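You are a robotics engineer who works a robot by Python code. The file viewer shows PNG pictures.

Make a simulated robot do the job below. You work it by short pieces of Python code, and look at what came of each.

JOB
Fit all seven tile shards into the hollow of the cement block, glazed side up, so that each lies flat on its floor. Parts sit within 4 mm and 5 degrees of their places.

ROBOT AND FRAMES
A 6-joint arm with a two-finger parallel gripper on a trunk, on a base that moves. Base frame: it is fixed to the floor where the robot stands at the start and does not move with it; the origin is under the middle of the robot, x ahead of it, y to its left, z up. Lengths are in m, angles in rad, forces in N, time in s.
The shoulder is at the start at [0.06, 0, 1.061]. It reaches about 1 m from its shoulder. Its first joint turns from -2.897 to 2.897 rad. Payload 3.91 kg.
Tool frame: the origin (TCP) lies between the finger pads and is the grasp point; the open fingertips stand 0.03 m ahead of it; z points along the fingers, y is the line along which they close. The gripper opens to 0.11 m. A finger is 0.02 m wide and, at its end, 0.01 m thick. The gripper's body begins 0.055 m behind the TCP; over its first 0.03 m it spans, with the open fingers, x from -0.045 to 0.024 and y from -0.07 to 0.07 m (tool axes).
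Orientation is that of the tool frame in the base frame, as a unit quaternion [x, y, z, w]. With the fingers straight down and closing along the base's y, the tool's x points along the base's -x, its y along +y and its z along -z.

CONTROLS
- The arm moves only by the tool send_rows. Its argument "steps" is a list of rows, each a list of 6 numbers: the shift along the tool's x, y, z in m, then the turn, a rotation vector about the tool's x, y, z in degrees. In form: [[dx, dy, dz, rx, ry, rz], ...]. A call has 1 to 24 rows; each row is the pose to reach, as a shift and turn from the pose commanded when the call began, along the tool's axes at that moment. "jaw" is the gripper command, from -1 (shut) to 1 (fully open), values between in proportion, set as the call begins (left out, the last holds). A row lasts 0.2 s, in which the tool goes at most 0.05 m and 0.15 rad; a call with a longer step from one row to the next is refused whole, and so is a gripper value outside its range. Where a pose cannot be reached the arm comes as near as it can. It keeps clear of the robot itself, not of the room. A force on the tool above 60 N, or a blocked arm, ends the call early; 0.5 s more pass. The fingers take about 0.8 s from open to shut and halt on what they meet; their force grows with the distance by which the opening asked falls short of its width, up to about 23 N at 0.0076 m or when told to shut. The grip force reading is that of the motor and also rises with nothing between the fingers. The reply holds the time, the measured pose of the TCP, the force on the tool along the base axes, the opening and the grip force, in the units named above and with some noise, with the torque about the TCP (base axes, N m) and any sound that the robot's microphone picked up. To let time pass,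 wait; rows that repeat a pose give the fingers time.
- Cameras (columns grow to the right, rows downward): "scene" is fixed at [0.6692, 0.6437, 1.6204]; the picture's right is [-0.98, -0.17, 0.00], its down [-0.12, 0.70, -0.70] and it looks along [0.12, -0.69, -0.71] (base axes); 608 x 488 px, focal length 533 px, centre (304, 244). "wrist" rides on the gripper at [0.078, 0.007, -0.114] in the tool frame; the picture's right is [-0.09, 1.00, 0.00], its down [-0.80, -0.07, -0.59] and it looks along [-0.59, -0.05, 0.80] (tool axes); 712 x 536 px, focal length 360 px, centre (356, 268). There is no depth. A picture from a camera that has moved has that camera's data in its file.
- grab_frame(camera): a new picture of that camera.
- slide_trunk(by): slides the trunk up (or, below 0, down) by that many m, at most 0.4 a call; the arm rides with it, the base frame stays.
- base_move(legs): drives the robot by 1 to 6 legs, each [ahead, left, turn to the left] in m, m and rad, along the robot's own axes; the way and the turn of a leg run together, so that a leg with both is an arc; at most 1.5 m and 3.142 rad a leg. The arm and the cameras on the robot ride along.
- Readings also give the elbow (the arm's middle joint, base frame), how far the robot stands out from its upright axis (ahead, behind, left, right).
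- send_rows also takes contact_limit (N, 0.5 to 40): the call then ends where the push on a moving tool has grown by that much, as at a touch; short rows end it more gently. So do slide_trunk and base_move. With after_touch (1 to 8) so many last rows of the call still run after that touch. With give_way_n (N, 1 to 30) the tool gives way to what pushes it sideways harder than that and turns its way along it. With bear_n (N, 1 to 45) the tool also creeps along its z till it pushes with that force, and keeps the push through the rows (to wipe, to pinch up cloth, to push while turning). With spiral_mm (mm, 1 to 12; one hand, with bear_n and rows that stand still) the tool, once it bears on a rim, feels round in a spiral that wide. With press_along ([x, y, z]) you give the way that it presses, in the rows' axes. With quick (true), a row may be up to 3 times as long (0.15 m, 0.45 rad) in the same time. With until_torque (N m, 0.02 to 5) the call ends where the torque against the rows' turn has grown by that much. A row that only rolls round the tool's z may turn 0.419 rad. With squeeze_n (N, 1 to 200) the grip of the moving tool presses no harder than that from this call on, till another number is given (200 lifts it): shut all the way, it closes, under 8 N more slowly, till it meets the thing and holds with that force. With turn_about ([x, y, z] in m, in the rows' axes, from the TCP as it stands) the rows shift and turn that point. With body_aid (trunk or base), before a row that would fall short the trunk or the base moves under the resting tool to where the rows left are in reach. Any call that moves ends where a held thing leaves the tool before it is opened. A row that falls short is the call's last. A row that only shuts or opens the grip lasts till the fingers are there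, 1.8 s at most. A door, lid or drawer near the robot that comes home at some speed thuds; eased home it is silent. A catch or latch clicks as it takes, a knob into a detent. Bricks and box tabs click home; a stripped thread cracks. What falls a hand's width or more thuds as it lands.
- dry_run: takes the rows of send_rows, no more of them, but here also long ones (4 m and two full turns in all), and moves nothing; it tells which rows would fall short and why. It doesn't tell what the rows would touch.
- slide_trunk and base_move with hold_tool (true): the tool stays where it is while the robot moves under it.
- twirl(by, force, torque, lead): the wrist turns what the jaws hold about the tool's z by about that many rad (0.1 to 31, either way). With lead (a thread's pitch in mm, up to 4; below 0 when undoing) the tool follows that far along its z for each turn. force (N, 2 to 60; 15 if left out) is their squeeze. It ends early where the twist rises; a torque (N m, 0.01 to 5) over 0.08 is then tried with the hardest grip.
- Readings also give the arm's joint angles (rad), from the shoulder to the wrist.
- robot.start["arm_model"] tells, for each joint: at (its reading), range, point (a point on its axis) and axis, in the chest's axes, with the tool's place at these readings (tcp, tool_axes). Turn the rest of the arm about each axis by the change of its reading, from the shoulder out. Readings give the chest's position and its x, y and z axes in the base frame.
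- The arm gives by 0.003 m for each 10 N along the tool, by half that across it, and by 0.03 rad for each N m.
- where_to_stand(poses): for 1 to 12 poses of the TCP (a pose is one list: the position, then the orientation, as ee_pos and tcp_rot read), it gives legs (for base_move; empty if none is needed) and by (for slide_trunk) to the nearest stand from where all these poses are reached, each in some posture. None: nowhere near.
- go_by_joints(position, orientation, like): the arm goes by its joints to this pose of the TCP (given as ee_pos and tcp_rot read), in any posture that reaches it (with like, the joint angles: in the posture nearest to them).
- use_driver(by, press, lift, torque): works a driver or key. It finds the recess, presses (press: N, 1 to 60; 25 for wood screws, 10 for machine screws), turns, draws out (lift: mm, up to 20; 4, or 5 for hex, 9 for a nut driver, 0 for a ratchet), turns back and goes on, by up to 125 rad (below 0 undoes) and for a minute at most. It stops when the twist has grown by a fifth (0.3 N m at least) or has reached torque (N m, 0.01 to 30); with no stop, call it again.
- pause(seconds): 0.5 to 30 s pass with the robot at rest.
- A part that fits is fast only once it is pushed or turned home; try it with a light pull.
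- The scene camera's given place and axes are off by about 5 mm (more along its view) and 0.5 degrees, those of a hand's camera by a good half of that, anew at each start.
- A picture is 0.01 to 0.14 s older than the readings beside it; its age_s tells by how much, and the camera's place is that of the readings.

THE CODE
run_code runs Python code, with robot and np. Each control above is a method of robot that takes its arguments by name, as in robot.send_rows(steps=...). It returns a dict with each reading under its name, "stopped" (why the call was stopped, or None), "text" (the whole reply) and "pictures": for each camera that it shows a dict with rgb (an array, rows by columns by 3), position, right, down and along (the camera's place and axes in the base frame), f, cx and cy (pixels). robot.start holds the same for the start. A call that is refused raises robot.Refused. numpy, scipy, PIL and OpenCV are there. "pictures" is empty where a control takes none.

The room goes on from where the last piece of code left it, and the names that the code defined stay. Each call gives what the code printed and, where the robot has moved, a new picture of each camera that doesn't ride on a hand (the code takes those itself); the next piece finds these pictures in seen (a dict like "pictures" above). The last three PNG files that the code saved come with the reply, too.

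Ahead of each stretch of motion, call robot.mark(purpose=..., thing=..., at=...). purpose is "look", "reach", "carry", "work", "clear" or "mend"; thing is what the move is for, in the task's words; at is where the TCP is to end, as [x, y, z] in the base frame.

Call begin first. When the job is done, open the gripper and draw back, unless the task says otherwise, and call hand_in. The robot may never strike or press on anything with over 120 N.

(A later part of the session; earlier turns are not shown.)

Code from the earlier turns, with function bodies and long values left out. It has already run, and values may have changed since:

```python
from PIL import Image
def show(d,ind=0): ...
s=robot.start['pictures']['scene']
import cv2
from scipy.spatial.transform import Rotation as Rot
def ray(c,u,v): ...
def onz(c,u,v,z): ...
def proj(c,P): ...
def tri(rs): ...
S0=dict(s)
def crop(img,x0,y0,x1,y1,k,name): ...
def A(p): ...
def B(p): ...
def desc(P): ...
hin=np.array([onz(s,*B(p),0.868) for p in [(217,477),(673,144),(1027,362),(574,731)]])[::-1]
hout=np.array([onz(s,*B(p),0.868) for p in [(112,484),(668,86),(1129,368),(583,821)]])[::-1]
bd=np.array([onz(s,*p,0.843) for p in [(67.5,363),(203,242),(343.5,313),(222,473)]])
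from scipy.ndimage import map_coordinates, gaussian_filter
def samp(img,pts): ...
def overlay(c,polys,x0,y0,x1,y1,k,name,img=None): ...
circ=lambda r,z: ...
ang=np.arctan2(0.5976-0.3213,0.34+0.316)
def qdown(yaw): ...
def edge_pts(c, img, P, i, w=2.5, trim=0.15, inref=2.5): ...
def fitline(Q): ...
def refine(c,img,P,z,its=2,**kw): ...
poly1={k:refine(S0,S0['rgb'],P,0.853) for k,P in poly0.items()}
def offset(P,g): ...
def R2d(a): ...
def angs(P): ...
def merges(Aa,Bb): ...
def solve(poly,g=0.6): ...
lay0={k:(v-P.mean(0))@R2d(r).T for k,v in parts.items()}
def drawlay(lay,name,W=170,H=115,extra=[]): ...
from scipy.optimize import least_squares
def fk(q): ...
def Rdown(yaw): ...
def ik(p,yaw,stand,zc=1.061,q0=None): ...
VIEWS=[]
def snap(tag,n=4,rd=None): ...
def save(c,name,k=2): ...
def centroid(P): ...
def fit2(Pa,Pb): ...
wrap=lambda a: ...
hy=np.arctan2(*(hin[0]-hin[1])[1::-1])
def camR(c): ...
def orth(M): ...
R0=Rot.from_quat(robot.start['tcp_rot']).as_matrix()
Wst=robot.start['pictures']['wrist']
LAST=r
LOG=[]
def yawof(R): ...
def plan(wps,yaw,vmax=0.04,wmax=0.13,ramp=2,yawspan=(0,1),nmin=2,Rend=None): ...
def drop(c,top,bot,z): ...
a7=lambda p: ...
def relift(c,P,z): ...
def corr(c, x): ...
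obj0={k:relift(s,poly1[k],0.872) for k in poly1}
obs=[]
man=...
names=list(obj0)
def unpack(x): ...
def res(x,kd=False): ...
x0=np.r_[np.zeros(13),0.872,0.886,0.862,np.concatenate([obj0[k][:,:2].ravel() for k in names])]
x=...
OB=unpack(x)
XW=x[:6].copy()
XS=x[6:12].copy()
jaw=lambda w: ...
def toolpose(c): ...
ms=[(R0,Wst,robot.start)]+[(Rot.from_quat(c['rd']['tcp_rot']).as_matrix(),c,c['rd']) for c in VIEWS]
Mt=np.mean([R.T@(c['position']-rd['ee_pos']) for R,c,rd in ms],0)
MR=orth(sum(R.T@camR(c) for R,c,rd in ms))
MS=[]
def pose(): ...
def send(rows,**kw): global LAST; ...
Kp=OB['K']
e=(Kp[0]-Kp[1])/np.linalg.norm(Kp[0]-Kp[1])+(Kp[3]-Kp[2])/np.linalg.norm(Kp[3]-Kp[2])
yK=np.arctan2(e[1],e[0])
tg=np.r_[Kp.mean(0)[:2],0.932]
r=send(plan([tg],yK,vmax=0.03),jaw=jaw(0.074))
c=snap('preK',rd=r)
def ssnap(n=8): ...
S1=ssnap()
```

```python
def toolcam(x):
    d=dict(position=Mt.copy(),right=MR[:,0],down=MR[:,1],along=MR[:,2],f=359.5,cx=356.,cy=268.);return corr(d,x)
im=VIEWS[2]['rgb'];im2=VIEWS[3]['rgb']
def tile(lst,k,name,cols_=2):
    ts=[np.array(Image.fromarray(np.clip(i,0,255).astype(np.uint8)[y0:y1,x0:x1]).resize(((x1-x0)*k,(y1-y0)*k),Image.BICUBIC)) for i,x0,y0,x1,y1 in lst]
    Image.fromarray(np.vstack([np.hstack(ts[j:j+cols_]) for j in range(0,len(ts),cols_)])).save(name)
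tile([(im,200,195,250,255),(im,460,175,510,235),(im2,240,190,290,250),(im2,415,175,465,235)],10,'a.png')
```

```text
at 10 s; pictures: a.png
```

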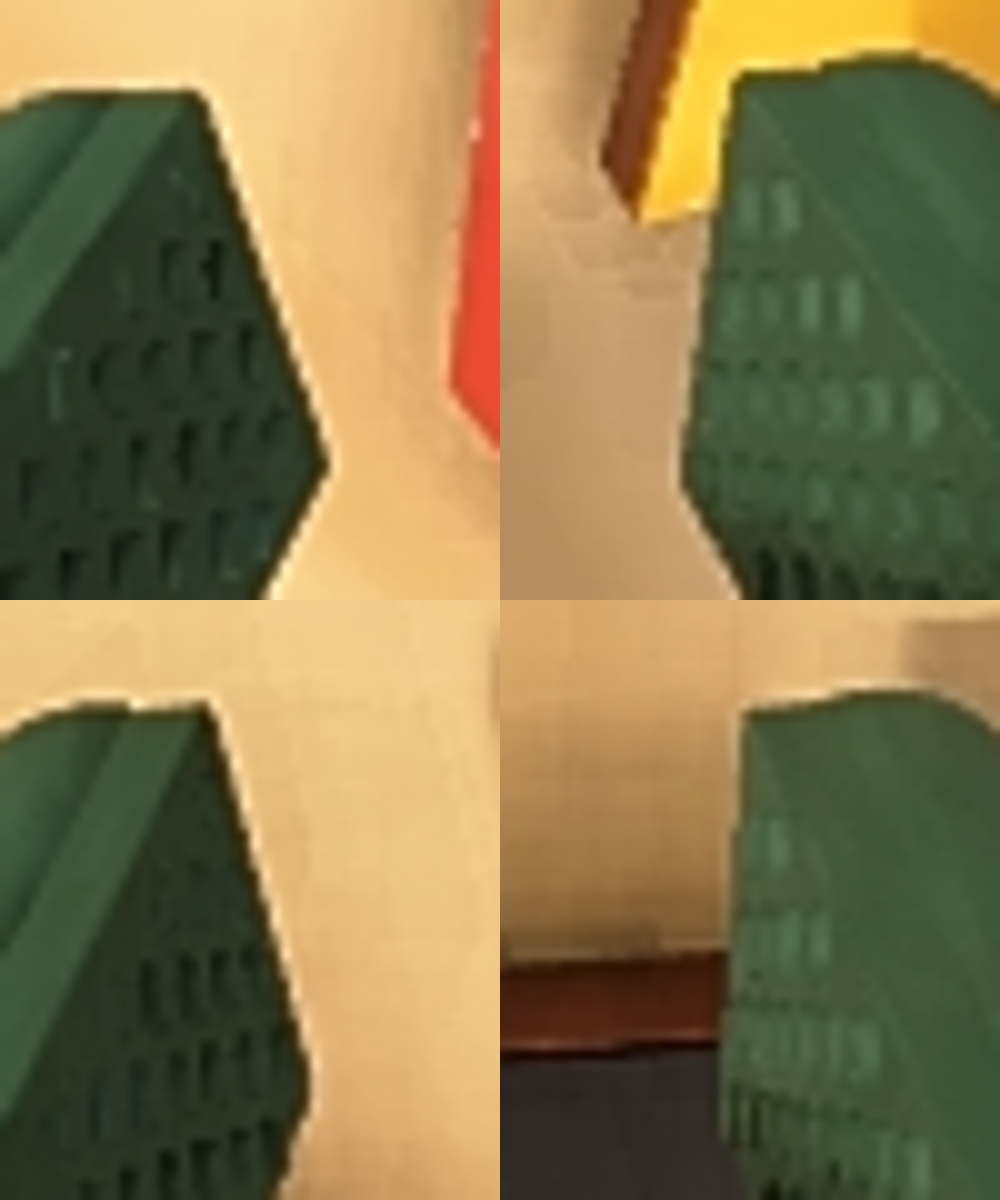

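```python
FING=[(0.11,+1,-1,(220.3,203.9)),(0.11,-1,-1,(233.1,241.6)),(0.11,+1,+1,(483.6,182.3)),(0.11,-1,+1,(477.9,223.3)),
      (0.074,+1,-1,(261.3,200.2)),(0.074,-1,-1,(271.4,239.0)),(0.074,+1,+1,(439.2,186.2)),(0.074,-1,+1,(436.9,228.0))]
def fres(xw,hw,dy,zt=0.03):
    tc=toolcam(xw)
    return np.concatenate([proj(tc,np.array([sx*hw,sy*(w_/2+dy),zt]))-q for w_,sx,sy,q in FING])
print(fres(XW,0.01,0),fres(np.zeros(6),0.01,0))
rr=least_squares(lambda x:np.r_[fres(x[:6],x[6],x[7])/0.3,x[:3]/0.004,x[3:6]/0.003,x[7]/0.001],np.r_[np.zeros(6),0.01,0],x_scale='jac')
print(np.degrees(rr.x[:3]),rr.x[3:],rr.fun[:16]*0.3,toolcam(rr.x[:6])['position'])
def gmask(w_,grow=4):
    m=np.zeros((536,712),np.uint8)
    cv2.fillPoly(m,[np.array([[0,420],[45,350],[78,316],[130,312],[608,288],[640,292],[680,368],[712,390],[712,536],[0,536]])],1)
    tc=toolcam(XW)
    for sy in(-1,1):
        for box in ([(0.03,0.0,0.011),(0.0,0.0,0.012)],[(0.005,0,0.019),(-0.055,0,0.022)]):
            pts=[[sx*0.0115,sy*(w_/2+d),z] for z,d0,d1 in box for d in(d0,d1) for sx in(-1,1)]
            cv2.fillConvexPoly(m,cv2.convexHull(np.round(proj(tc,np.array(pts))).astype(np.int32)),1)
    return cv2.dilate(m,np.ones((2*grow+1,2*grow+1),np.uint8))>0
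a=np.clip(VIEWS[3]['rgb'],0,255).astype(np.uint8);m=gmask(0.074,1);a[m]=a[m]//2+100
Image.fromarray(a).save('a.png')
```

```text
[ 1.934  -3.0476  2.2455 -1.8502 -4.6583 -1.6648 -4.2435 -0.9391  1.6704 -2.5558  1.8467 -2.0157 -3.567  -2.154  -3.3603 -2.7118] [ 7.7689  6.6311  7.5596  6.6697 -2.963   7.8563 -2.3503  7.4141  6.8016  7.1017  6.5743  6.4808 -1.2226  7.3977 -0.9357  5.6727]
[-0.046  -0.0408 -0.1269] [0.0014 0.0022 0.005  0.0097 0.0006] [-0.2467 -0.3064  0.0918  0.3228 -0.2598  0.3139  0.0635  0.6164 -0.0157  0.1082  0.2155  0.0962  0.0368 -0.0718  0.1587 -1.0745] [ 0.0738  0.009  -0.1101]
at 10 s; pictures: a.png
```

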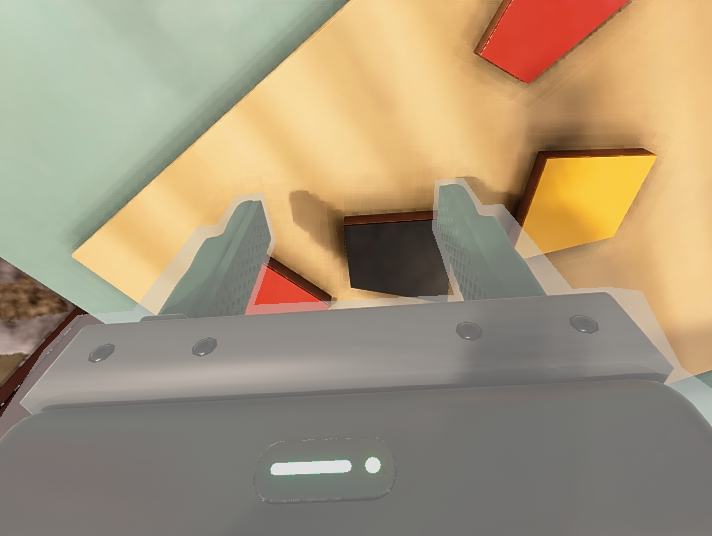

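```python
def edge_meas(c,P,i,mask=None,w=3.0,sgn=1,endm=3.0,thr=0.4,wout=None,minlen=8,gmin=0.5):
    img=c['rgb'];n=len(P);a=proj(c,P[i]);b=proj(c,P[(i+1)%n]);cen=proj(c,P.mean(0))
    if ((P[i]-c['position'])@c['along'])<0.03 or ((P[(i+1)%n]-c['position'])@c['along'])<0.03: return None
    L=np.linalg.norm(b-a);t=(b-a)/L;nn=np.array([t[1],-t[0]])
    if sgn*(nn@((a+b)/2-cen))<0: nn=-nn
    m=min(endm,0.25*L);ss=np.linspace(m,L-m,int(np.clip(L,5,120)))
    ds=np.arange(-w,(w if wout is None else wout)+1e-6,0.1)
    base=a+ss[:,None]*t;H,W=img.shape[:2]
    ok=(base[:,0]>4)&(base[:,0]<W-4)&(base[:,1]>4)&(base[:,1]<H-4)
    if mask is not None: ok&=~mask[np.clip(base[:,1].astype(int),0,H-1),np.clip(base[:,0].astype(int),0,W-1)]
    if ok.sum()<5: return None
    base=base[ok];pts=base[:,None,:]+ds[None,:,None]*nn
    pr=np.mean([samp(img,pts+t*e) for e in(-1.2,-0.6,0,0.6,1.2)],0)
    G=np.linalg.norm(np.gradient(gaussian_filter(pr,(0,3,0),mode='nearest'),axis=1),axis=2)
    out=[]
    for b0,g in zip(base,G):
        pk=np.where((g[1:-1]>=g[:-2])&(g[1:-1]>g[2:])&(g[1:-1]>thr*g.max())&(g[1:-1]>gmin))[0]+1
        if not len(pk): continue
        j=pk[0];lo=max(0,j-8);hi=min(len(g),j+9);ww=np.clip(g[lo:hi]-0.6*g[j],0,None)
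        out.append(b0+nn*(ww@ds[lo:hi]/ww.sum()))
    if len(out)<5: return None
    Q=np.array(out);u=(Q-a)@t;v=(Q-a)@nn
    if np.ptp(u)<min(minlen,0.45*L): return None
    from scipy.stats import theilslopes
    k,b1=theilslopes(v,u)[:2];b1=np.median(v-k*u)
    for it in range(3):
        r_=v-k*u-b1;keep=np.abs(r_)<max(0.35,2.5*1.48*np.median(np.abs(r_)));k,b1=np.polyfit(u[keep],v[keep],1)
    uu=u[keep].mean()+np.array([-1,1])*u[keep].std()
    return a+uu[:,None]*t+(k*uu+b1)[:,None]*nn,float(np.std((v-k*u-b1)[keep])),int(keep.sum())
def linres(c,Pa,Pb,Q):
    a=proj(c,Pa);b=proj(c,Pb);t=(b-a)/np.linalg.norm(b-a);return (Q-a)@np.array([t[1],-t[0]])
SH=list(poly1)
shape={k:OB[k][:,:2]-centroid(OB[k]) for k in SH}
def place(sh,ps,z): return np.c_[sh@R2d(ps[2]).T+ps[:2],np.full(len(sh),z)]
def rectsh(L,W): return np.array([[L,W],[-L,W],[-L,-W],[L,-W]])/2
ST=dict(xw=np.r_[XW[:3],0.0014,0.0025,0.004],xs=XS.copy(),fing=np.array([0.0097,0.0005,0.03]),zs=np.array([0.879]),zb=np.array([0.891]),zbd=np.array([0.869]),
        blk=np.array([0.690,-0.0912,hy]),hin=np.array([0.1688,0.1150]),hout=np.array([0.204,0.149]),bd=np.r_[OB['bd'].mean(0)[:2],np.pi/2-ang-0.008,0.3386,0.3266])
for k in SH: ST['sh_'+k]=shape[k].ravel().copy();ST['p_'+k]=np.r_[centroid(OB[k]),0.]
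SH0={k:ST['sh_'+k].copy() for k in SH}
c3=corr(VIEWS[3],ST['xw']);q=np.array([onz(c3,220+u/6,170+v/6,0.879) for u,v in[(743,336),(787,706)]])
ST['p_K_b']=ST['p_K']+np.r_[(q[:,:2]-OB['K'][[2,3],:2]).mean(0),0];print(ST['p_K_b']-ST['p_K'])
def geo(S,name):
    if name in('hin','hout'): return place(rectsh(*S[name]),S['blk'],S['zb'][0])
    if name=='bd': return place(rectsh(*S['bd'][3:]),S['bd'][:3],S['zbd'][0])
    k=name.split('_')[0]
    z=S['zin'][0] if name.endswith('_in') else S['zs'][0]
    return place(S['sh_'+k].reshape(4,2),S['p_'+name],z)
def camof(S,v):
    if v<0: return corr(SV[-v-1],S['xs'])
    c=corr(VIEWS[v],S['xw']);return corr(c,S['v%d'%v]) if 'v%d'%v in S else c
SV=[S0,S1]
MEAS={}
def measure(v,objs,w=3.0,S=None,**kw):
    S=S or ST;c=camof(S,v);mask=gmask(VIEWS[v]['rd']['width']) if v>=0 else None
    for name in objs:
        name,edges=(name if isinstance(name,tuple) else (name,range(4)))
        P=geo(S,name)
        for i in edges:
            m=edge_meas(c,P,i,mask,w=w,sgn=-1 if name=='hin' else 1,**kw)
            MEAS.pop((v,name,i),None)
            if m is not None and m[1]<0.6: MEAS[(v,name,i)]=m
def allres(S):
    cs={};gs={};out=[]
    for (v,name,i),(Q,sd,n) in MEAS.items():
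        if v not in cs: cs[v]=camof(S,v)
        if name not in gs: gs[name]=geo(S,name)
        P=gs[name];out.append(linres(cs[v],P[i],P[(i+1)%4],Q)/(0.25 if n>20 else 0.4))
    out.append(fres(S['xw'],*S['fing'])/0.4)
    out+=[S['xw'][:3]/0.004,S['xw'][3:]/0.003,S['xs'][:3]/0.007,S['xs'][3:]/[0.005,0.005,0.012],(S['fing']-[0.01,0,0.03])/[0.001,0.0005,0.0007]]
    for k in S:
        if k.startswith('sh_'): out.append((S[k]-SH0[k[3:]])/0.004)
        if k[0]=='v': out.append(S[k]/VPRI)
    return np.concatenate(out)
VPRI=np.array([0.0004]*3+[0.0002]*3)
def ba(free=None,verbose=True):
    global ST
    free=free or list(ST);sz=np.cumsum([0]+[len(ST[k]) for k in free])
    def mk(x):
        S=dict(ST);S.update({k:x[sz[j]:sz[j+1]] for j,k in enumerate(free)});return S
    rr=least_squares(lambda x:allres(mk(x)),np.concatenate([ST[k] for k in free]),loss='soft_l1',x_scale=0.001,max_nfev=25)
    ST=mk(rr.x);sd=np.sqrt(np.diag(np.linalg.pinv(rr.jac.T@rr.jac)));SD={k:sd[sz[j]:sz[j+1]] for j,k in enumerate(free)}
    if verbose:
        print('cost',round(rr.cost,1),'n',len(rr.fun))
        for k in free:
            if k[:2] not in('sh','p_'): print(' ',k,np.round(ST[k]*1000,1),'+-',np.round(SD[k]*1000,1))
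    return SD
def worst(n=12):
    o=[]
    for (v,name,i),(Q,sd,m) in MEAS.items():
        P=geo(ST,name);r_=linres(camof(ST,v),P[i],P[(i+1)%4],Q);o.append((np.abs(r_).max(),v,name,i,np.round(r_,2),round(sd,2),m))
    for x in sorted(o,key=lambda x:-x[0])[:n]: print(x[1:])
    print('median',np.median([x[0] for x in o]))
SEE={-1:SH+['hin','hout','bd'],-2:[('K_b',[0,2,3])],0:['hin','hout','bd','P','R3'],1:['hin','hout','bd','P','Y2','K','R2'],2:['K','P','Y2','R1','R2','R3','bd'],3:['K_b','P','Y2','R1','bd']}
for v in range(4): ST['v%d'%v]=np.zeros(6)
import time;t0=time.time()
for w_ in (4.0,2.5,2.0):
    for v,o in SEE.items(): measure(v,o,w=min(w_,2.5) if v<0 else w_)
    ba(verbose=w_==2.0)
print(time.time()-t0);worst()
for k in SH: print(k,*desc(geo(ST,k)))
overlay(camof(ST,3),[geo(ST,k) for k in SEE[3]],0,0,712,340,2,'a.png')
overlay(camof(ST,1),[geo(ST,k) for k in SEE[1]],0,0,712,380,2,'b.png')
```

```text
[0.0207 0.0447 0.    ]
cost 67.6 n 329
  xw [-0.3  3.1 -1.8  0.7  2.3  5.6] +- [1.4 1.  1.1 0.2 0.5 1. ]
  xs [ 8.7  3.5 -0.3 -2.2 -0.5 -6.9] +- [2.2 1.8 1.3 1.7 2.4 1.5]
  fing [ 9.7  0.4 29.9] +- [0.1 0.2 0.7]
  zs [876.7] +- [1.1]
  zb [887.5] +- [1.1]
  zbd [865.6] +- [1.1]
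  blk [690.2 -91.8 961.4] +- [0.5 0.3 1.6]
  hin [170.7 115.1] +- [0.3 0.3]
  hout [204.6 150. ] +- [0.4 0.3]
  bd [ 918.3  147.7 1164.3  340.4  329.5] +- [0.5 0.4 1.3 0.5 0.5]
  v0 [-0.1 -0.1  0.1  0.1  0.1  0. ] +- [0.4 0.4 0.4 0.2 0.2 0.2]
  v1 [ 0.   0.1 -0.3 -0.2 -0.2 -0.1] +- [0.4 0.4 0.5 0.2 0.2 0.2]
  v2 [ 0.2 -0.3 -0.  -0.2 -0.2 -0.1] +- [0.5 0.5 0.4 0.2 0.2 0.2]
  v3 [-0.1  0.2  0.2  0.2  0.6  0.3] +- [0.4 0.4 0.4 0.2 0.3 0.2]
65.43579864501953
(-2, 'K_b', 3, array([1.69, 1.2 ]), 0.06, 20)
(-2, 'K_b', 0, array([1.49, 1.23]), 0.14, 33)
(0, 'hin', 3, array([1.15, 1.18]), 0.05, 56)
(-2, 'K_b', 2, array([-1.09, -0.95]), 0.03, 22)
(1, 'hout', 3, array([ 0.67, -0.09]), 0.19, 106)
(1, 'hin', 3, array([-0.56, -0.64]), 0.07, 98)
(1, 'hout', 2, array([0.31, 0.45]), 0.19, 90)
(-1, 'K', 3, array([-0.09, -0.37]), 0.19, 25)
(-1, 'P', 3, array([0.16, 0.36]), 0.09, 10)
(1, 'hin', 2, array([-0.2 , -0.32]), 0.13, 95)
(-1, 'Y2', 0, array([-0.25, -0.29]), 0.03, 26)
(-1, 'Y2', 3, array([-0.2 , -0.29]), 0.07, 27)
median 0.10782557539691812
R1 L [69.7 43.7 48.8 57.7] ang [ 84.6  64.2 137.6  73.6] area 2720
K L [59.1 56.2 41.4 60.4] ang [ 71.9  91.1  90.5 106.5] area 2860
P L [59.  47.2 68.4 23.8] ang [111.3  85.3  73.5  90. ] area 2203
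R2 L [12.7 59.6 58.7 88.1] ang [122.4  87.1 107.6  43. ] area 2142
Y2 L [43.4 50.  58.8 53.6] ang [111.2  85.4  94.7  68.7] area 2550
Y1 L [44.8 72.1 31.4 95.1] ang [ 58.6 116.   95.4  90.1] area 2941
R3 L [18.8 73.3 43.1 85.3] ang [ 90.8 106.2  94.1  68.9] area 2376
at 10 s; pictures: a.png, b.png
```

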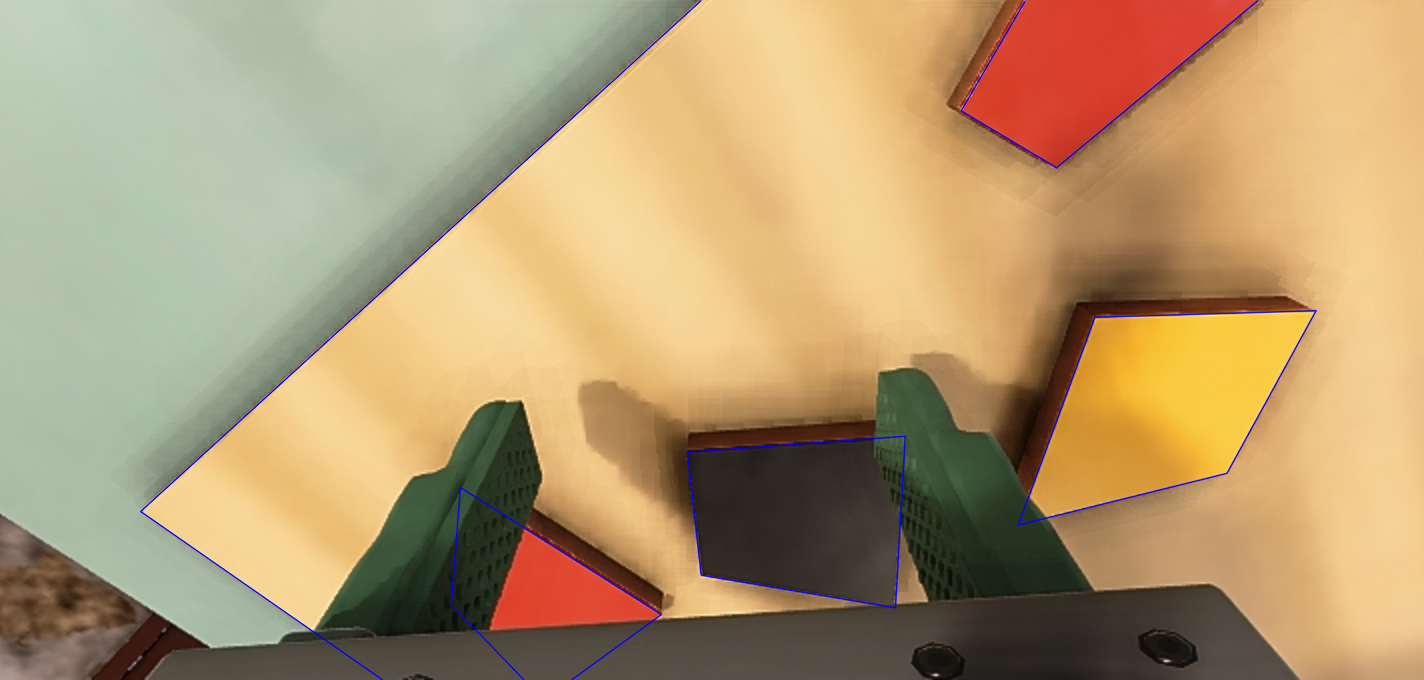

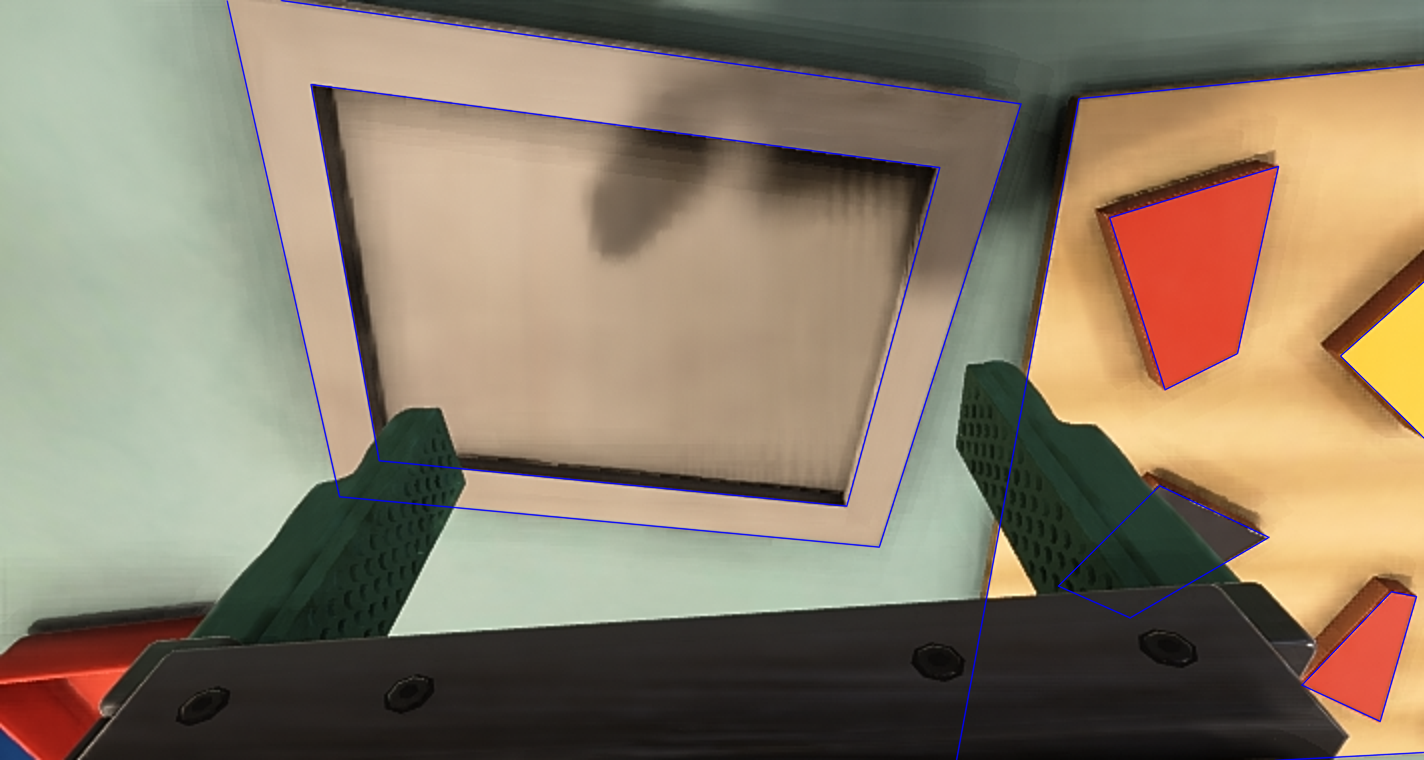

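```python
def fitobj(c,sh,ps,z,mask,edges=range(4),ws=(6,3,2),freez=False,sgn=1,verbose=True,**kw):
    ps=np.r_[ps,z]
    for w_ in ws:
        P=place(sh,ps,ps[3]);M={i:edge_meas(c,P,i,mask,w=w_,sgn=sgn,**kw) for i in edges};M={i:m for i,m in M.items() if m is not None and m[1]<0.7}
        p0=ps.copy()
        def f(x):
            P=place(sh,x,x[3])
            return np.concatenate([linres(c,P[i],P[(i+1)%4],m[0])/(0.25 if m[2]>20 else 0.4) for i,m in M.items()]+[(x[:3]-p0[:3])/[0.01,0.01,0.2],[(x[3]-z)/(0.01 if freez else 1e-5)]])
        rr=least_squares(f,ps,loss='soft_l1',x_scale=0.001);ps=rr.x
    if verbose:
        P=place(sh,ps,ps[3]);print('  fit',ps,{i:(np.round(linres(c,P[i],P[(i+1)%4],m[0]),2).tolist(),m[2]) for i,m in M.items()})
    return ps
for i in range(4): MEAS.pop((-2,'K_b',i),None)
c=snap('preK2',rd=LAST);print(np.abs(c['rgb']-VIEWS[3]['rgb']).mean(),c['position']-VIEWS[3]['position'])
shp=lambda k:ST['sh_'+k].reshape(4,2)
print(ST['p_K_b'],ST['p_K'])
cc=corr(c,ST['xw'])
pk=fitobj(cc,shp('K'),ST['p_K_b'],ST['zs'][0],gmask(0.074))
_=fitobj(cc,shp('Y2'),ST['p_Y2'],ST['zs'][0],gmask(0.074));print(ST['p_Y2'])
_=fitobj(corr(VIEWS[3],ST['xw']),shp('K'),ST['p_K_b'],ST['zs'][0],gmask(0.074))
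# adjacency: (shard, edge) against (shard, edge) or wall index of rectsh (0 top,1 left,2 bottom,3 right)
WALL={('K',1):0,('K',2):1,('R2',0):0,('Y1',3):0,('Y1',2):3,('R1',3):3,('R3',0):3,('R3',3):2,('Y2',3):2,('P',3):2,('P',2):1}
ADJ=[('K',0,'R2',1),('Y1',0,'R2',3),('R1',1,'R2',3),('R1',0,'Y1',1),('P',0,'Y2',2),('Y2',0,'R3',2),('P',1,'K',3),('Y2',1,'K',3),('Y2',1,'R2',2),('R3',1,'R2',2),('R1',2,'R3',1)]
def egap(Pa,i,Pb,j,inner=False):
    a0,a1=Pa[i,:2],Pa[(i+1)%4,:2];b0,b1=Pb[j,:2],Pb[(j+1)%4,:2]
    t=(b1-b0)/np.linalg.norm(b1-b0);n=np.array([t[1],-t[0]])*(-1 if inner else 1);L=np.linalg.norm(b1-b0)
    u0,u1=(a0-b0)@t,(a1-b0)@t;d0,d1=(a0-b0)@n,(a1-b0)@n
    us=np.clip([u0,u1],0,L);return d0+(us-u0)/(u1-u0)*(d1-d0)
def gaps(G,H):
    o={}
    for (k,i),j in WALL.items():
        if k in G: o[(k,i,'wall')]=egap(G[k],i,H,j,True)
    for k,i,m,j in ADJ:
        if k in G and m in G: o[(k,i,m)]=egap(G[k],i,G[m],j)
    return o
def layout():
    H=rectsh(*ST['hin']);x0=[]
    for k in SH:
        t,d=fit2(shp(k),lay0[k]/1000);x0+=[*d,t]
    def f(x):
        g=gaps({k:place(shp(k),x[3*j:3*j+3],0) for j,k in enumerate(SH)},H)
        return np.concatenate([v-(x[-1] if k[2]=='wall' else x[-2]) for k,v in g.items()])*1000
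    rr=least_squares(f,np.r_[x0,0.002,0.001],x_scale=0.001);x=rr.x
    print('gap',x[-2:]*1000,'rms',rr.fun.std());return {k:x[3*j:3*j+3] for j,k in enumerate(SH)}
LAY=layout()
for k,v in gaps({k:place(shp(k),LAY[k],0) for k in SH},rectsh(*ST['hin'])).items(): print(k,np.round(v*1000,2))
```

```text
0.92236847 [0. 0. 0.]
[0.8988 0.092  0.0098] [0.8782 0.0471 0.0104]
  fit [0.8983 0.0915 0.0033 0.8767] {1: ([0.14, -0.13], 86), 2: ([-0.1, 0.1], 55), 3: ([-0.07, 0.09], 43)}
  fit [ 0.8259  0.1474 -0.0084  0.8767] {0: ([0.17, 0.22], 91), 1: ([0.07, 0.11], 107), 2: ([0.22, 0.26], 69), 3: ([0.19, 0.13], 63)}
[ 0.8263  0.148  -0.0074]
  fit [0.8983 0.0915 0.0038 0.8767] {1: ([0.13, -0.11], 86), 2: ([-0.09, 0.09], 55), 3: ([-0.06, 0.09], 43)}
gap [2.6393 0.9743] rms 0.17020572512087567
('K', 1, 'wall') [0.71 1.22]
('K', 2, 'wall') [0.96 0.94]
('R2', 0, 'wall') [1.23 0.97]
('Y1', 3, 'wall') [0.86 0.72]
('Y1', 2, 'wall') [0.78 0.77]
('R1', 3, 'wall') [1.1  1.16]
('R3', 0, 'wall') [1.2  0.97]
('R3', 3, 'wall') [0.84 0.98]
('Y2', 3, 'wall') [0.75 0.96]
('P', 3, 'wall') [1.07 1.11]
('P', 2, 'wall') [1.03 1.1 ]
('K', 0, 'R2') [2.69 2.53]
('Y1', 0, 'R2') [2.34 2.46]
('R1', 1, 'R2') [2.88 2.9 ]
('R1', 0, 'Y1') [2.54 2.61]
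('P', 0, 'Y2') [2.74 2.64]
('Y2', 0, 'R3') [2.71 2.74]
('P', 1, 'K') [2.78 2.78]
('Y2', 1, 'K') [2.48 2.49]
('Y2', 1, 'R2') [2.87 2.49]
('R3', 1, 'R2') [2.91 2.57]
('R1', 2, 'R3') [2.22 2.66]
at 10 s; pictures: none, as the robot has not moved
```

```python
ST['p_K_b']=pk[:3].copy();SEE.pop(-2)
NOW={k:ST['p_'+k].copy() for k in SH};NOW['K']=pk[:3].copy()
ZS=ST['zs'][0]
def grip(k,P,mode,e,shift=0.0,pref=None):
    # returns centre, yaw, width; e: flush edge; mode 'par' (opposite edge) or vertex index
    P=P[:,:2];a,b=P[e],P[(e+1)%4];t=(b-a)/np.linalg.norm(b-a);cen=centroid(P)
    if mode=='par':
        c_,d_=P[(e+2)%4],P[(e+3)%4];t2=(c_-d_)/np.linalg.norm(c_-d_);t=(t+t2)/np.linalg.norm(t+t2);n=np.array([-t[1],t[0]])
        o=cen+t*shift
        hit=lambda p,q:np.linalg.solve(np.c_[n,p-q],p-o)[0]
        h0,h1=hit(a,b),hit(c_,d_);g=o+n*(h0+h1)/2;wd=abs(h1-h0)
    else:
        n=np.array([-t[1],t[0]]);v=P[mode];wd=(v-a)@n;g=v-n*wd/2
        dd=(cen-g)@t;g=g+t*np.clip(dd,-shift,shift)
    y=np.arctan2(t[1],t[0])
    if abs(wrap(y-pref))>np.pi/2: y=wrap(y+np.pi)
    return g,y,wd
def fingers(g,y,w_,th=0.011):
    return [np.array([[-.01,s_*w_/2],[.01,s_*w_/2],[.01,s_*(w_/2+th)],[-.01,s_*(w_/2+th)]])@R2d(y).T+g for s_ in(-1,1)]
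def pdist(Pa,Pb):
    def d(Pa,Pb):
        C=(Pb[:,:2]*1000).astype(np.float32)
        return min(-cv2.pointPolygonTest(C,tuple(float(z) for z in (Pa[i,:2]*(1-u)+Pa[(i+1)%4,:2]*u)*1000),True) for i in range(4) for u in np.linspace(0,1,10))
    return min(d(Pa,Pb),d(Pb,Pa))
def clear(k,g,y,w_): return {m:round(min(pdist(F,place(shp(m),NOW[m],0)) for F in fingers(g,y,w_)),1) for m in NOW}
g,y,wd=grip('K',place(shp('K'),NOW['K'],0),'par',0,shift=0.0,pref=0.6);print(g,np.degrees(y),wd,clear('K',g,y,0.074))
DEP=0.0045
tg=np.r_[g,ZS+0.03-DEP];p0,_=pose()
rows=plan([np.r_[p0[:2]+(g-p0[:2])*0.6,0.928],np.r_[g,0.916],tg],y,vmax=0.022)
print(np.round(rows,4))
robot.mark(purpose='reach',thing='dark tile shard',at=tg.tolist())
r=send(rows);print(tg)
c=snap('atK',rd=r);cc=corr(c,ST['xw'])
pk2=fitobj(cc,shp('K'),NOW['K'],ZS,gmask(r['width']),freez=True)
_=fitobj(cc,shp('Y2'),NOW['Y2'],ZS,gmask(r['width']),freez=True)
overlay(cc,[place(shp('K'),pk2,pk2[3])],200,120,520,320,4,'a.png')
```

```text
[0.8993 0.0902] 35.66921108915014 0.056943486464641674 {'R1': 10.5, 'K': 8.4, 'P': 75.2, 'R2': 61.0, 'Y2': 13.4, 'Y1': 158.4, 'R3': 61.5}
[[-0.0051  0.0025  0.0001 -0.0309 -0.0238 -0.0031]
 [-0.0153  0.0075  0.0008 -0.0951 -0.0734 -0.0127]
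 [-0.0304  0.0149  0.0035 -0.195  -0.1507 -0.0321]
 [-0.0438  0.0214  0.0115 -0.2819 -0.2177 -0.0491]
 [-0.0449  0.022   0.0226 -0.3574 -0.276  -0.0605]
 [-0.0449  0.0221  0.0283 -0.3861 -0.2981 -0.0634]]
n 6 t 12.2 p [0.9015 0.0886 0.9025] yaw 35.74 tilt [-0.16  0.07] F [-1.2, -0.2, 0.1] T [-0.01, -0.02, 0.0] w 0.0744 gf 0.0 stop None
[0.8993 0.0902 0.9022]
  fit [0.8997 0.0912 0.0135 0.8767] {0: ([0.01, -0.01], 98), 1: ([0.03, -0.03], 120), 2: ([-0.07, 0.07], 77), 3: ([0.02, -0.01], 120)}
  fit [ 0.8269  0.1473 -0.0069  0.8766] {0: ([-0.01, -0.05], 107), 1: ([0.01, 0.02], 110), 2: ([-0.07, 0.04], 106), 3: ([0.05, 0.01], 102)}
at 12 s; pictures: scene, a.png
```

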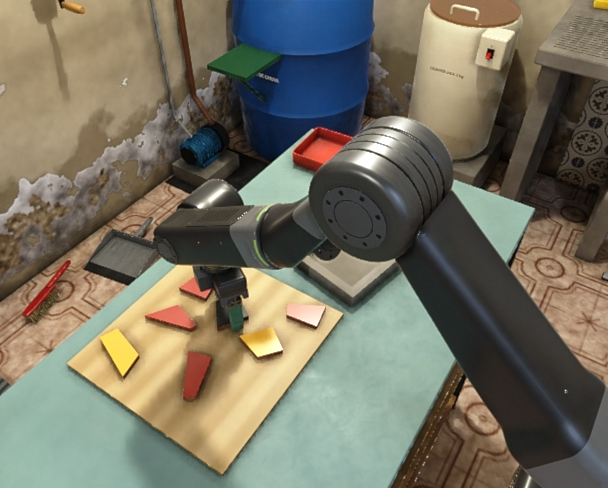

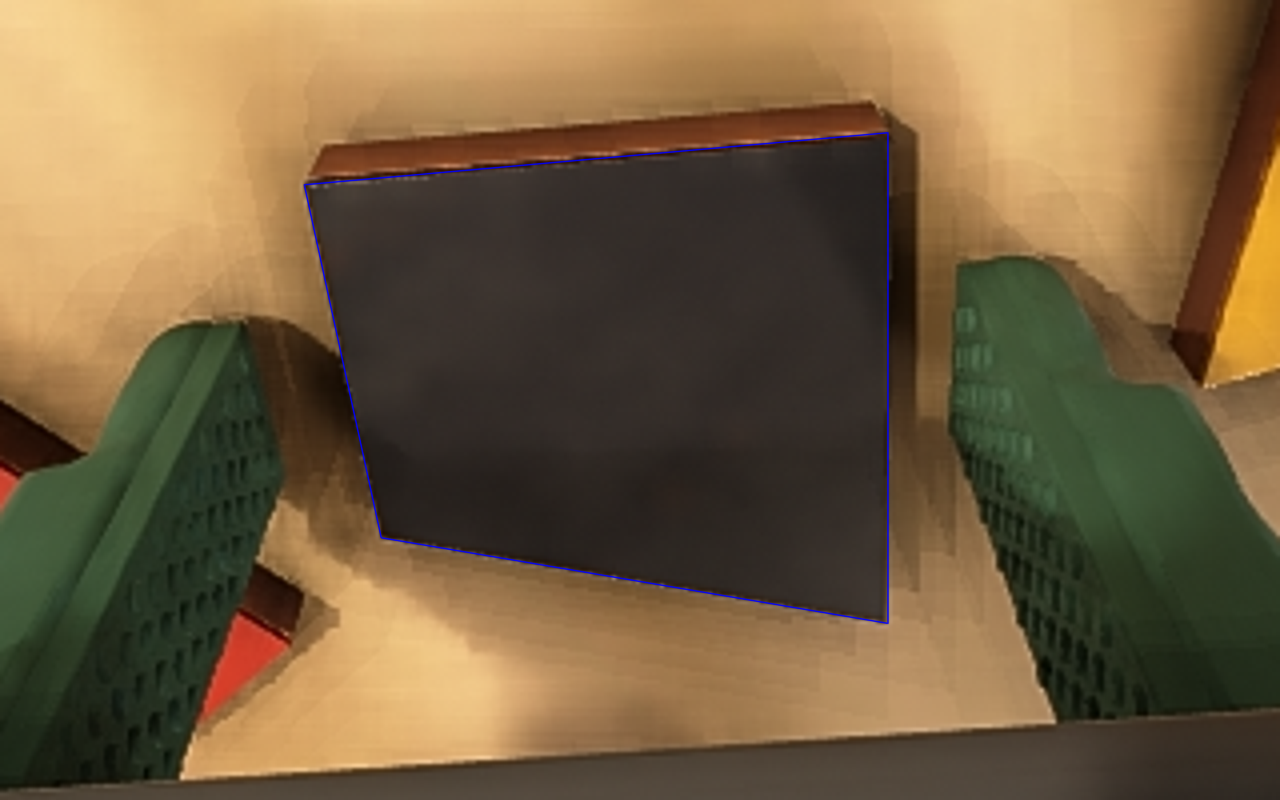

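```python
robot.mark(purpose='reach',thing='dark tile shard',at=pose()[0].tolist())
r=send([[0]*6],jaw=-1,squeeze_n=14)
c=snap('gripK',rd=r);cc=corr(c,ST['xw'])
p,R=toolpose(c)
def intool(ps,p,R):
    # planar pose of a shard in the yaw frame of the tool (x toward the far side, y along the tool's y), and its top under the TCP
    y=yawof(R);tip=p+R[:,2]*(p[2]-ps[3]);return np.r_[R2d(-y)@(ps[:2]-tip[:2]),ps[2]-y,p[2]-ps[3]]
def fromtool(h,p,R):
    y=yawof(R);tip=p+R[:,2]*h[3];return np.r_[tip[:2]+R2d(y)@h[:2],h[2]+y,p[2]-h[3]]
h=intool(pk2,p,R);h[1]=intool(np.r_[NOW['K'],ZS],np.r_[g,p[2]],R)[1]
ps=fromtool(h,p,R)
pk3=fitobj(cc,shp('K'),ps[:3],ZS,gmask(r['width'],2),freez=True)
HK=intool(pk3,p,R);print(HK)
overlay(cc,[place(shp('K'),pk3,pk3[3])],200,120,520,320,4,'a.png')
```

```text
n 1 t 13.3 p [0.9021 0.0889 0.9017] yaw 35.6 tilt [-0.42  0.19] F [-0.1, 0.3, -0.2] T [-0.01, -0.03, 0.02] w 0.0563 gf 13.1 stop None
['mean force: [-0.25, -0.35, 0.01]']
  fit [ 0.9016  0.0906 -0.0008  0.8767] {0: ([0.13, -0.16], 33), 1: ([-0.07, 0.14], 120), 2: ([-0.02, -0.04], 21), 3: ([-0.0, 0.09], 120)}
[ 0.0007  0.0015 -0.6221  0.0251]
at 13 s; pictures: scene, a.png
```

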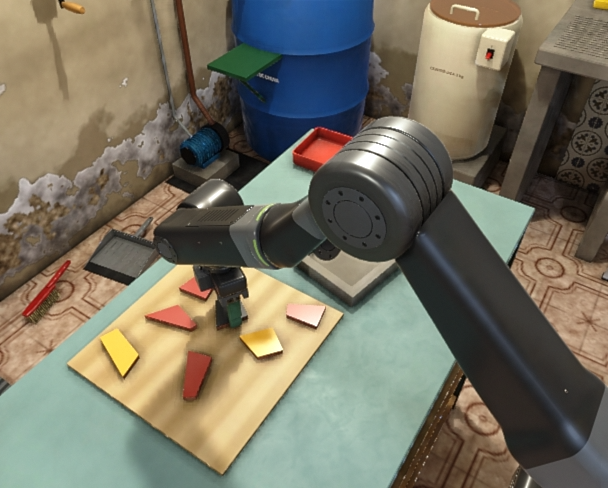

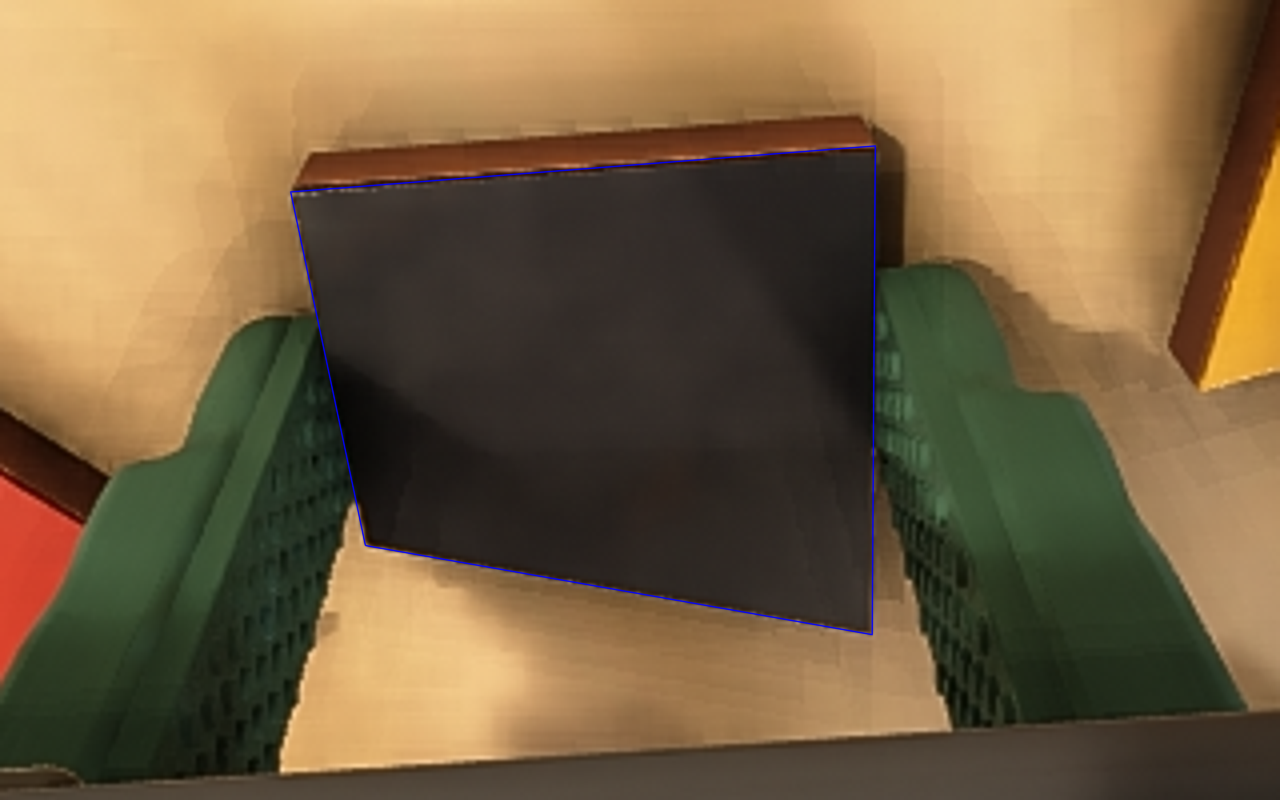

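```python
NOW.pop('K')
def world(lp,blk): return np.r_[blk[:2]+R2d(blk[2])@lp[:2],lp[2]+blk[2]]
def tcp_for(h,ps):
    y=ps[2]-h[2];return ps[:2]-R2d(y)@h[:2],wrap(y)
ZB=ST['zb'][0];TH=0.010
tw=world(LAY['K'],ST['blk']);g,y=tcp_for(HK,tw);zh=ZB+HK[3]+TH+0.007
print(g,np.degrees(y),zh)
def carry_wps(g,zh,top=0.955):
    p0,_=pose();d=g-p0[:2];L=np.linalg.norm(d)
    return [np.r_[p0[:2]+d*0.002/L,p0[2]+0.018],np.r_[p0[:2]+d*0.25,top-0.004],np.r_[p0[:2]+d*0.55,top],np.r_[g-d*0.012/L,zh+0.012],np.r_[g,zh]]
rows=plan(carry_wps(g,zh),y,vmax=0.035,yawspan=(0.07,0.93))
print(robot.dry_run(steps=rows)['text'])
robot.mark(purpose='carry',thing='dark tile shard',at=[float(g[0]),float(g[1]),float(ZB+0.03)])
r=send(rows)
c=snap('hoverK',rd=r);cc=corr(c,ST['xw']);p,R=toolpose(c)
ps=fromtool(HK,p,R)
pk4=fitobj(cc,shp('K'),ps[:3],ps[3],gmask(r['width'],2),freez=True);print(intool(pk4,p,R),HK)
overlay(cc,[place(shp('K'),pk4,pk4[3]),geo(ST,'hin'),geo(ST,'hout')],0,0,712,340,2,'a.png')
```

```text
[ 0.6321 -0.1194] -33.96732227439044 0.9295189121170101
every row is in reach
n 14 t 17.3 p [ 0.6285 -0.1201  0.93  ] yaw -33.97 tilt [0.47 0.18] F [-0.1, -0.3, -0.8] T [-0.06, -0.01, 0.02] w 0.0563 gf 12.8 stop None
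  fit [ 0.6303 -0.1191 -1.2175  0.9048] {0: ([0.03, 0.15], 39), 1: ([-0.58, 0.02], 119), 2: ([0.06, 0.22], 22), 3: ([-0.17, -0.24], 109)}
[ 0.0008  0.0016 -0.6245  0.0252] [ 0.0007  0.0015 -0.6221  0.0251]
at 17 s; pictures: scene, a.png
```

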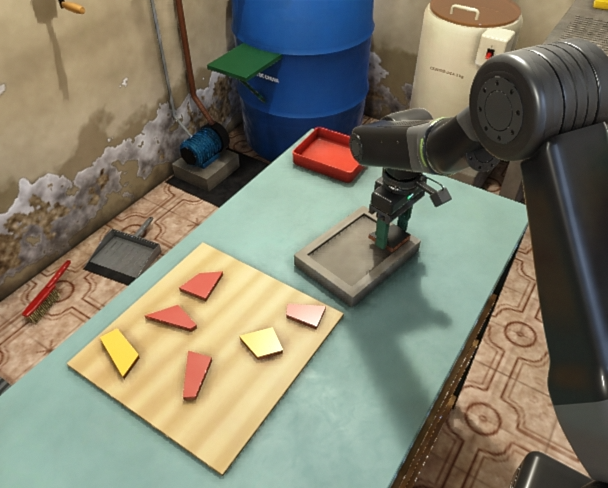

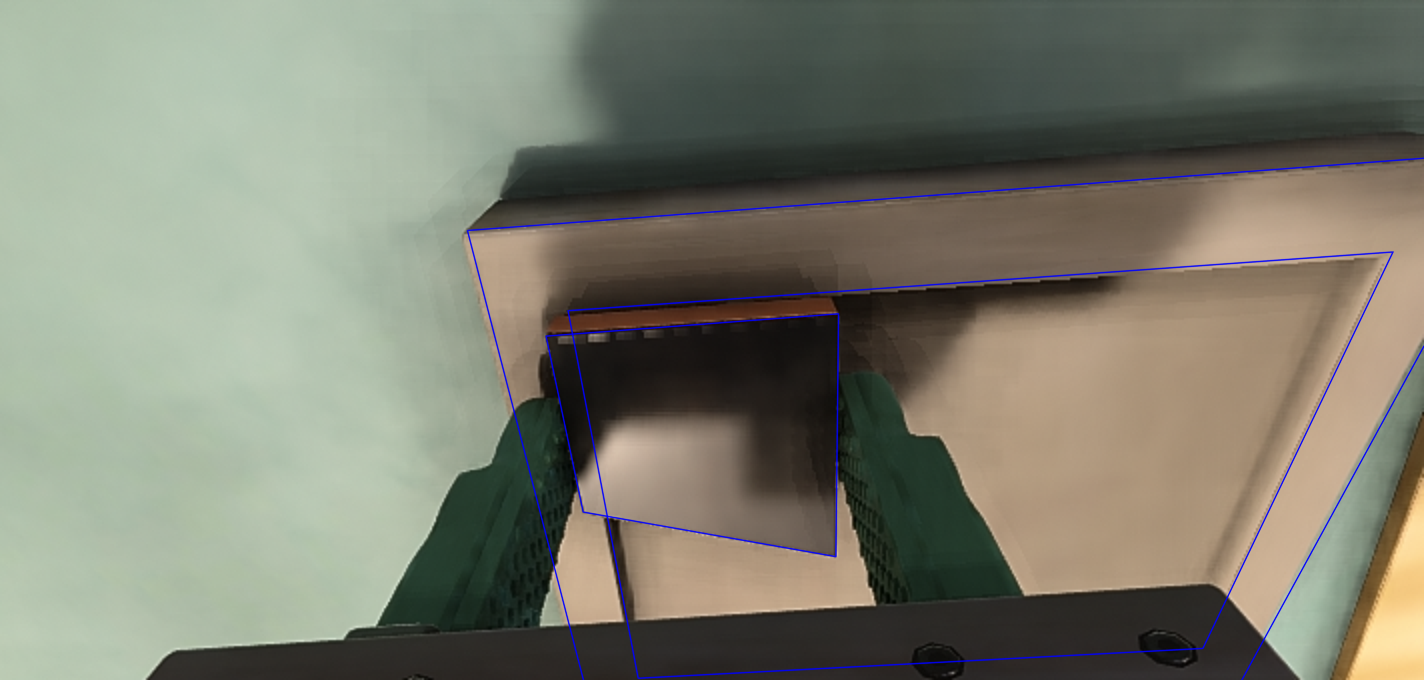

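```python
PLACED={}
def objmask(c,P,th=0.0105,grow=4):
    m=np.zeros((536,712),np.uint8);pts=np.vstack([P,P-[0,0,th]])
    cv2.fillConvexPoly(m,cv2.convexHull(np.round(proj(c,pts)).astype(np.int32)),1);return cv2.dilate(m,np.ones((2*grow+1,2*grow+1),np.uint8))>0
def locate(c,held=None,ws=(5,2.5,2),skip=(),verbose=True,useplaced=True):
    # camera pose from the block's edges; returns the corrected camera and tool pose
    cc=corr(c,ST['xw']);mask=gmask(c['rd']['width'])
    if held is not None: mask=mask|objmask(cc,held)
    G={'hin':geo(ST,'hin'),'hout':geo(ST,'hout')}
    x=np.zeros(6)
    for w_ in ws:
        c2=corr(cc,x);M={}
        for n,P in G.items():
            for i in range(4):
                if (n,i) in skip: continue
                m=edge_meas(c2,P,i,mask,w=w_,sgn=-1 if n=='hin' else 1,wout=min(w_,2.0) if (n=='hin' and PLACED and w_<3) else None,minlen=15)
                if m is not None and m[1]<0.6 and m[2]>=8: M[(n,i)]=m
        def f(x):
            c2=corr(cc,x);return np.concatenate([linres(c2,G[n][i],G[n][(i+1)%4],m[0])/(0.25 if m[2]>20 else 0.5) for (n,i),m in M.items()]+[x/([0.002]*3+[0.001]*3)])
        x=least_squares(f,x,loss='soft_l1',x_scale=0.001).x
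    c2=corr(cc,x)
    if verbose: print('  loc',np.round(x*1000,1),{k:(np.round(linres(c2,G[k[0]][k[1]],G[k[0]][(k[1]+1)%4],m[0]),2).tolist(),m[2]) for k,m in M.items()})
    tc=toolcam(ST['xw']);R=camR(c2)@camR(tc).T;p=c2['position']-R@tc['position']
    c['loc']=c2;c['M']=M
    return c2,p,R
c2,p2,R2_=locate(c,place(shp('K'),pk4,pk4[3]));print(p2,p,np.degrees(yawof(R2_)),np.degrees(R2_[:2,2]))
ps=fromtool(HK,p2,R2_);print('shard',ps,'target',tw,'err mm',(ps[:2]-tw[:2])*1000,np.degrees(wrap(ps[2]-tw[2])))
print(gaps({'K':place(shp('K'),ps,0)},geo(ST,'hin')))
overlay(c2,[place(shp('K'),ps,ps[3]),geo(ST,'hin'),geo(ST,'hout')],200,50,712,330,3,'a.png')
crop(c['rgb'],200,50,712,330,3,'b.png')
```

```text
loc [-0.9  2.   1.1  0.5 -1.1 -0. ] {('hin', 0): ([0.11, -0.09], 74), ('hin', 1): ([0.11, 0.12], 25), ('hin', 3): ([-0.84, -0.66], 95), ('hout', 1): ([-0.19, -0.04], 35), ('hout', 3): ([0.97, 0.96], 51)}
[ 0.6284 -0.119   0.9295] [ 0.6285 -0.1201  0.93  ] -33.95316550077661 [0.5936 0.241 ]
shard [ 0.6301 -0.1181 -1.2147  0.9044] target [ 0.6336 -0.1185 -1.2149] err mm [-3.4926  0.467 ] 0.014156773613816391
{('K', 1, 'wall'): array([-0.0024, -0.0019]), ('K', 2, 'wall'): array([-0.0007, -0.0007])}
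at 17 s; pictures: a.png, b.png
```

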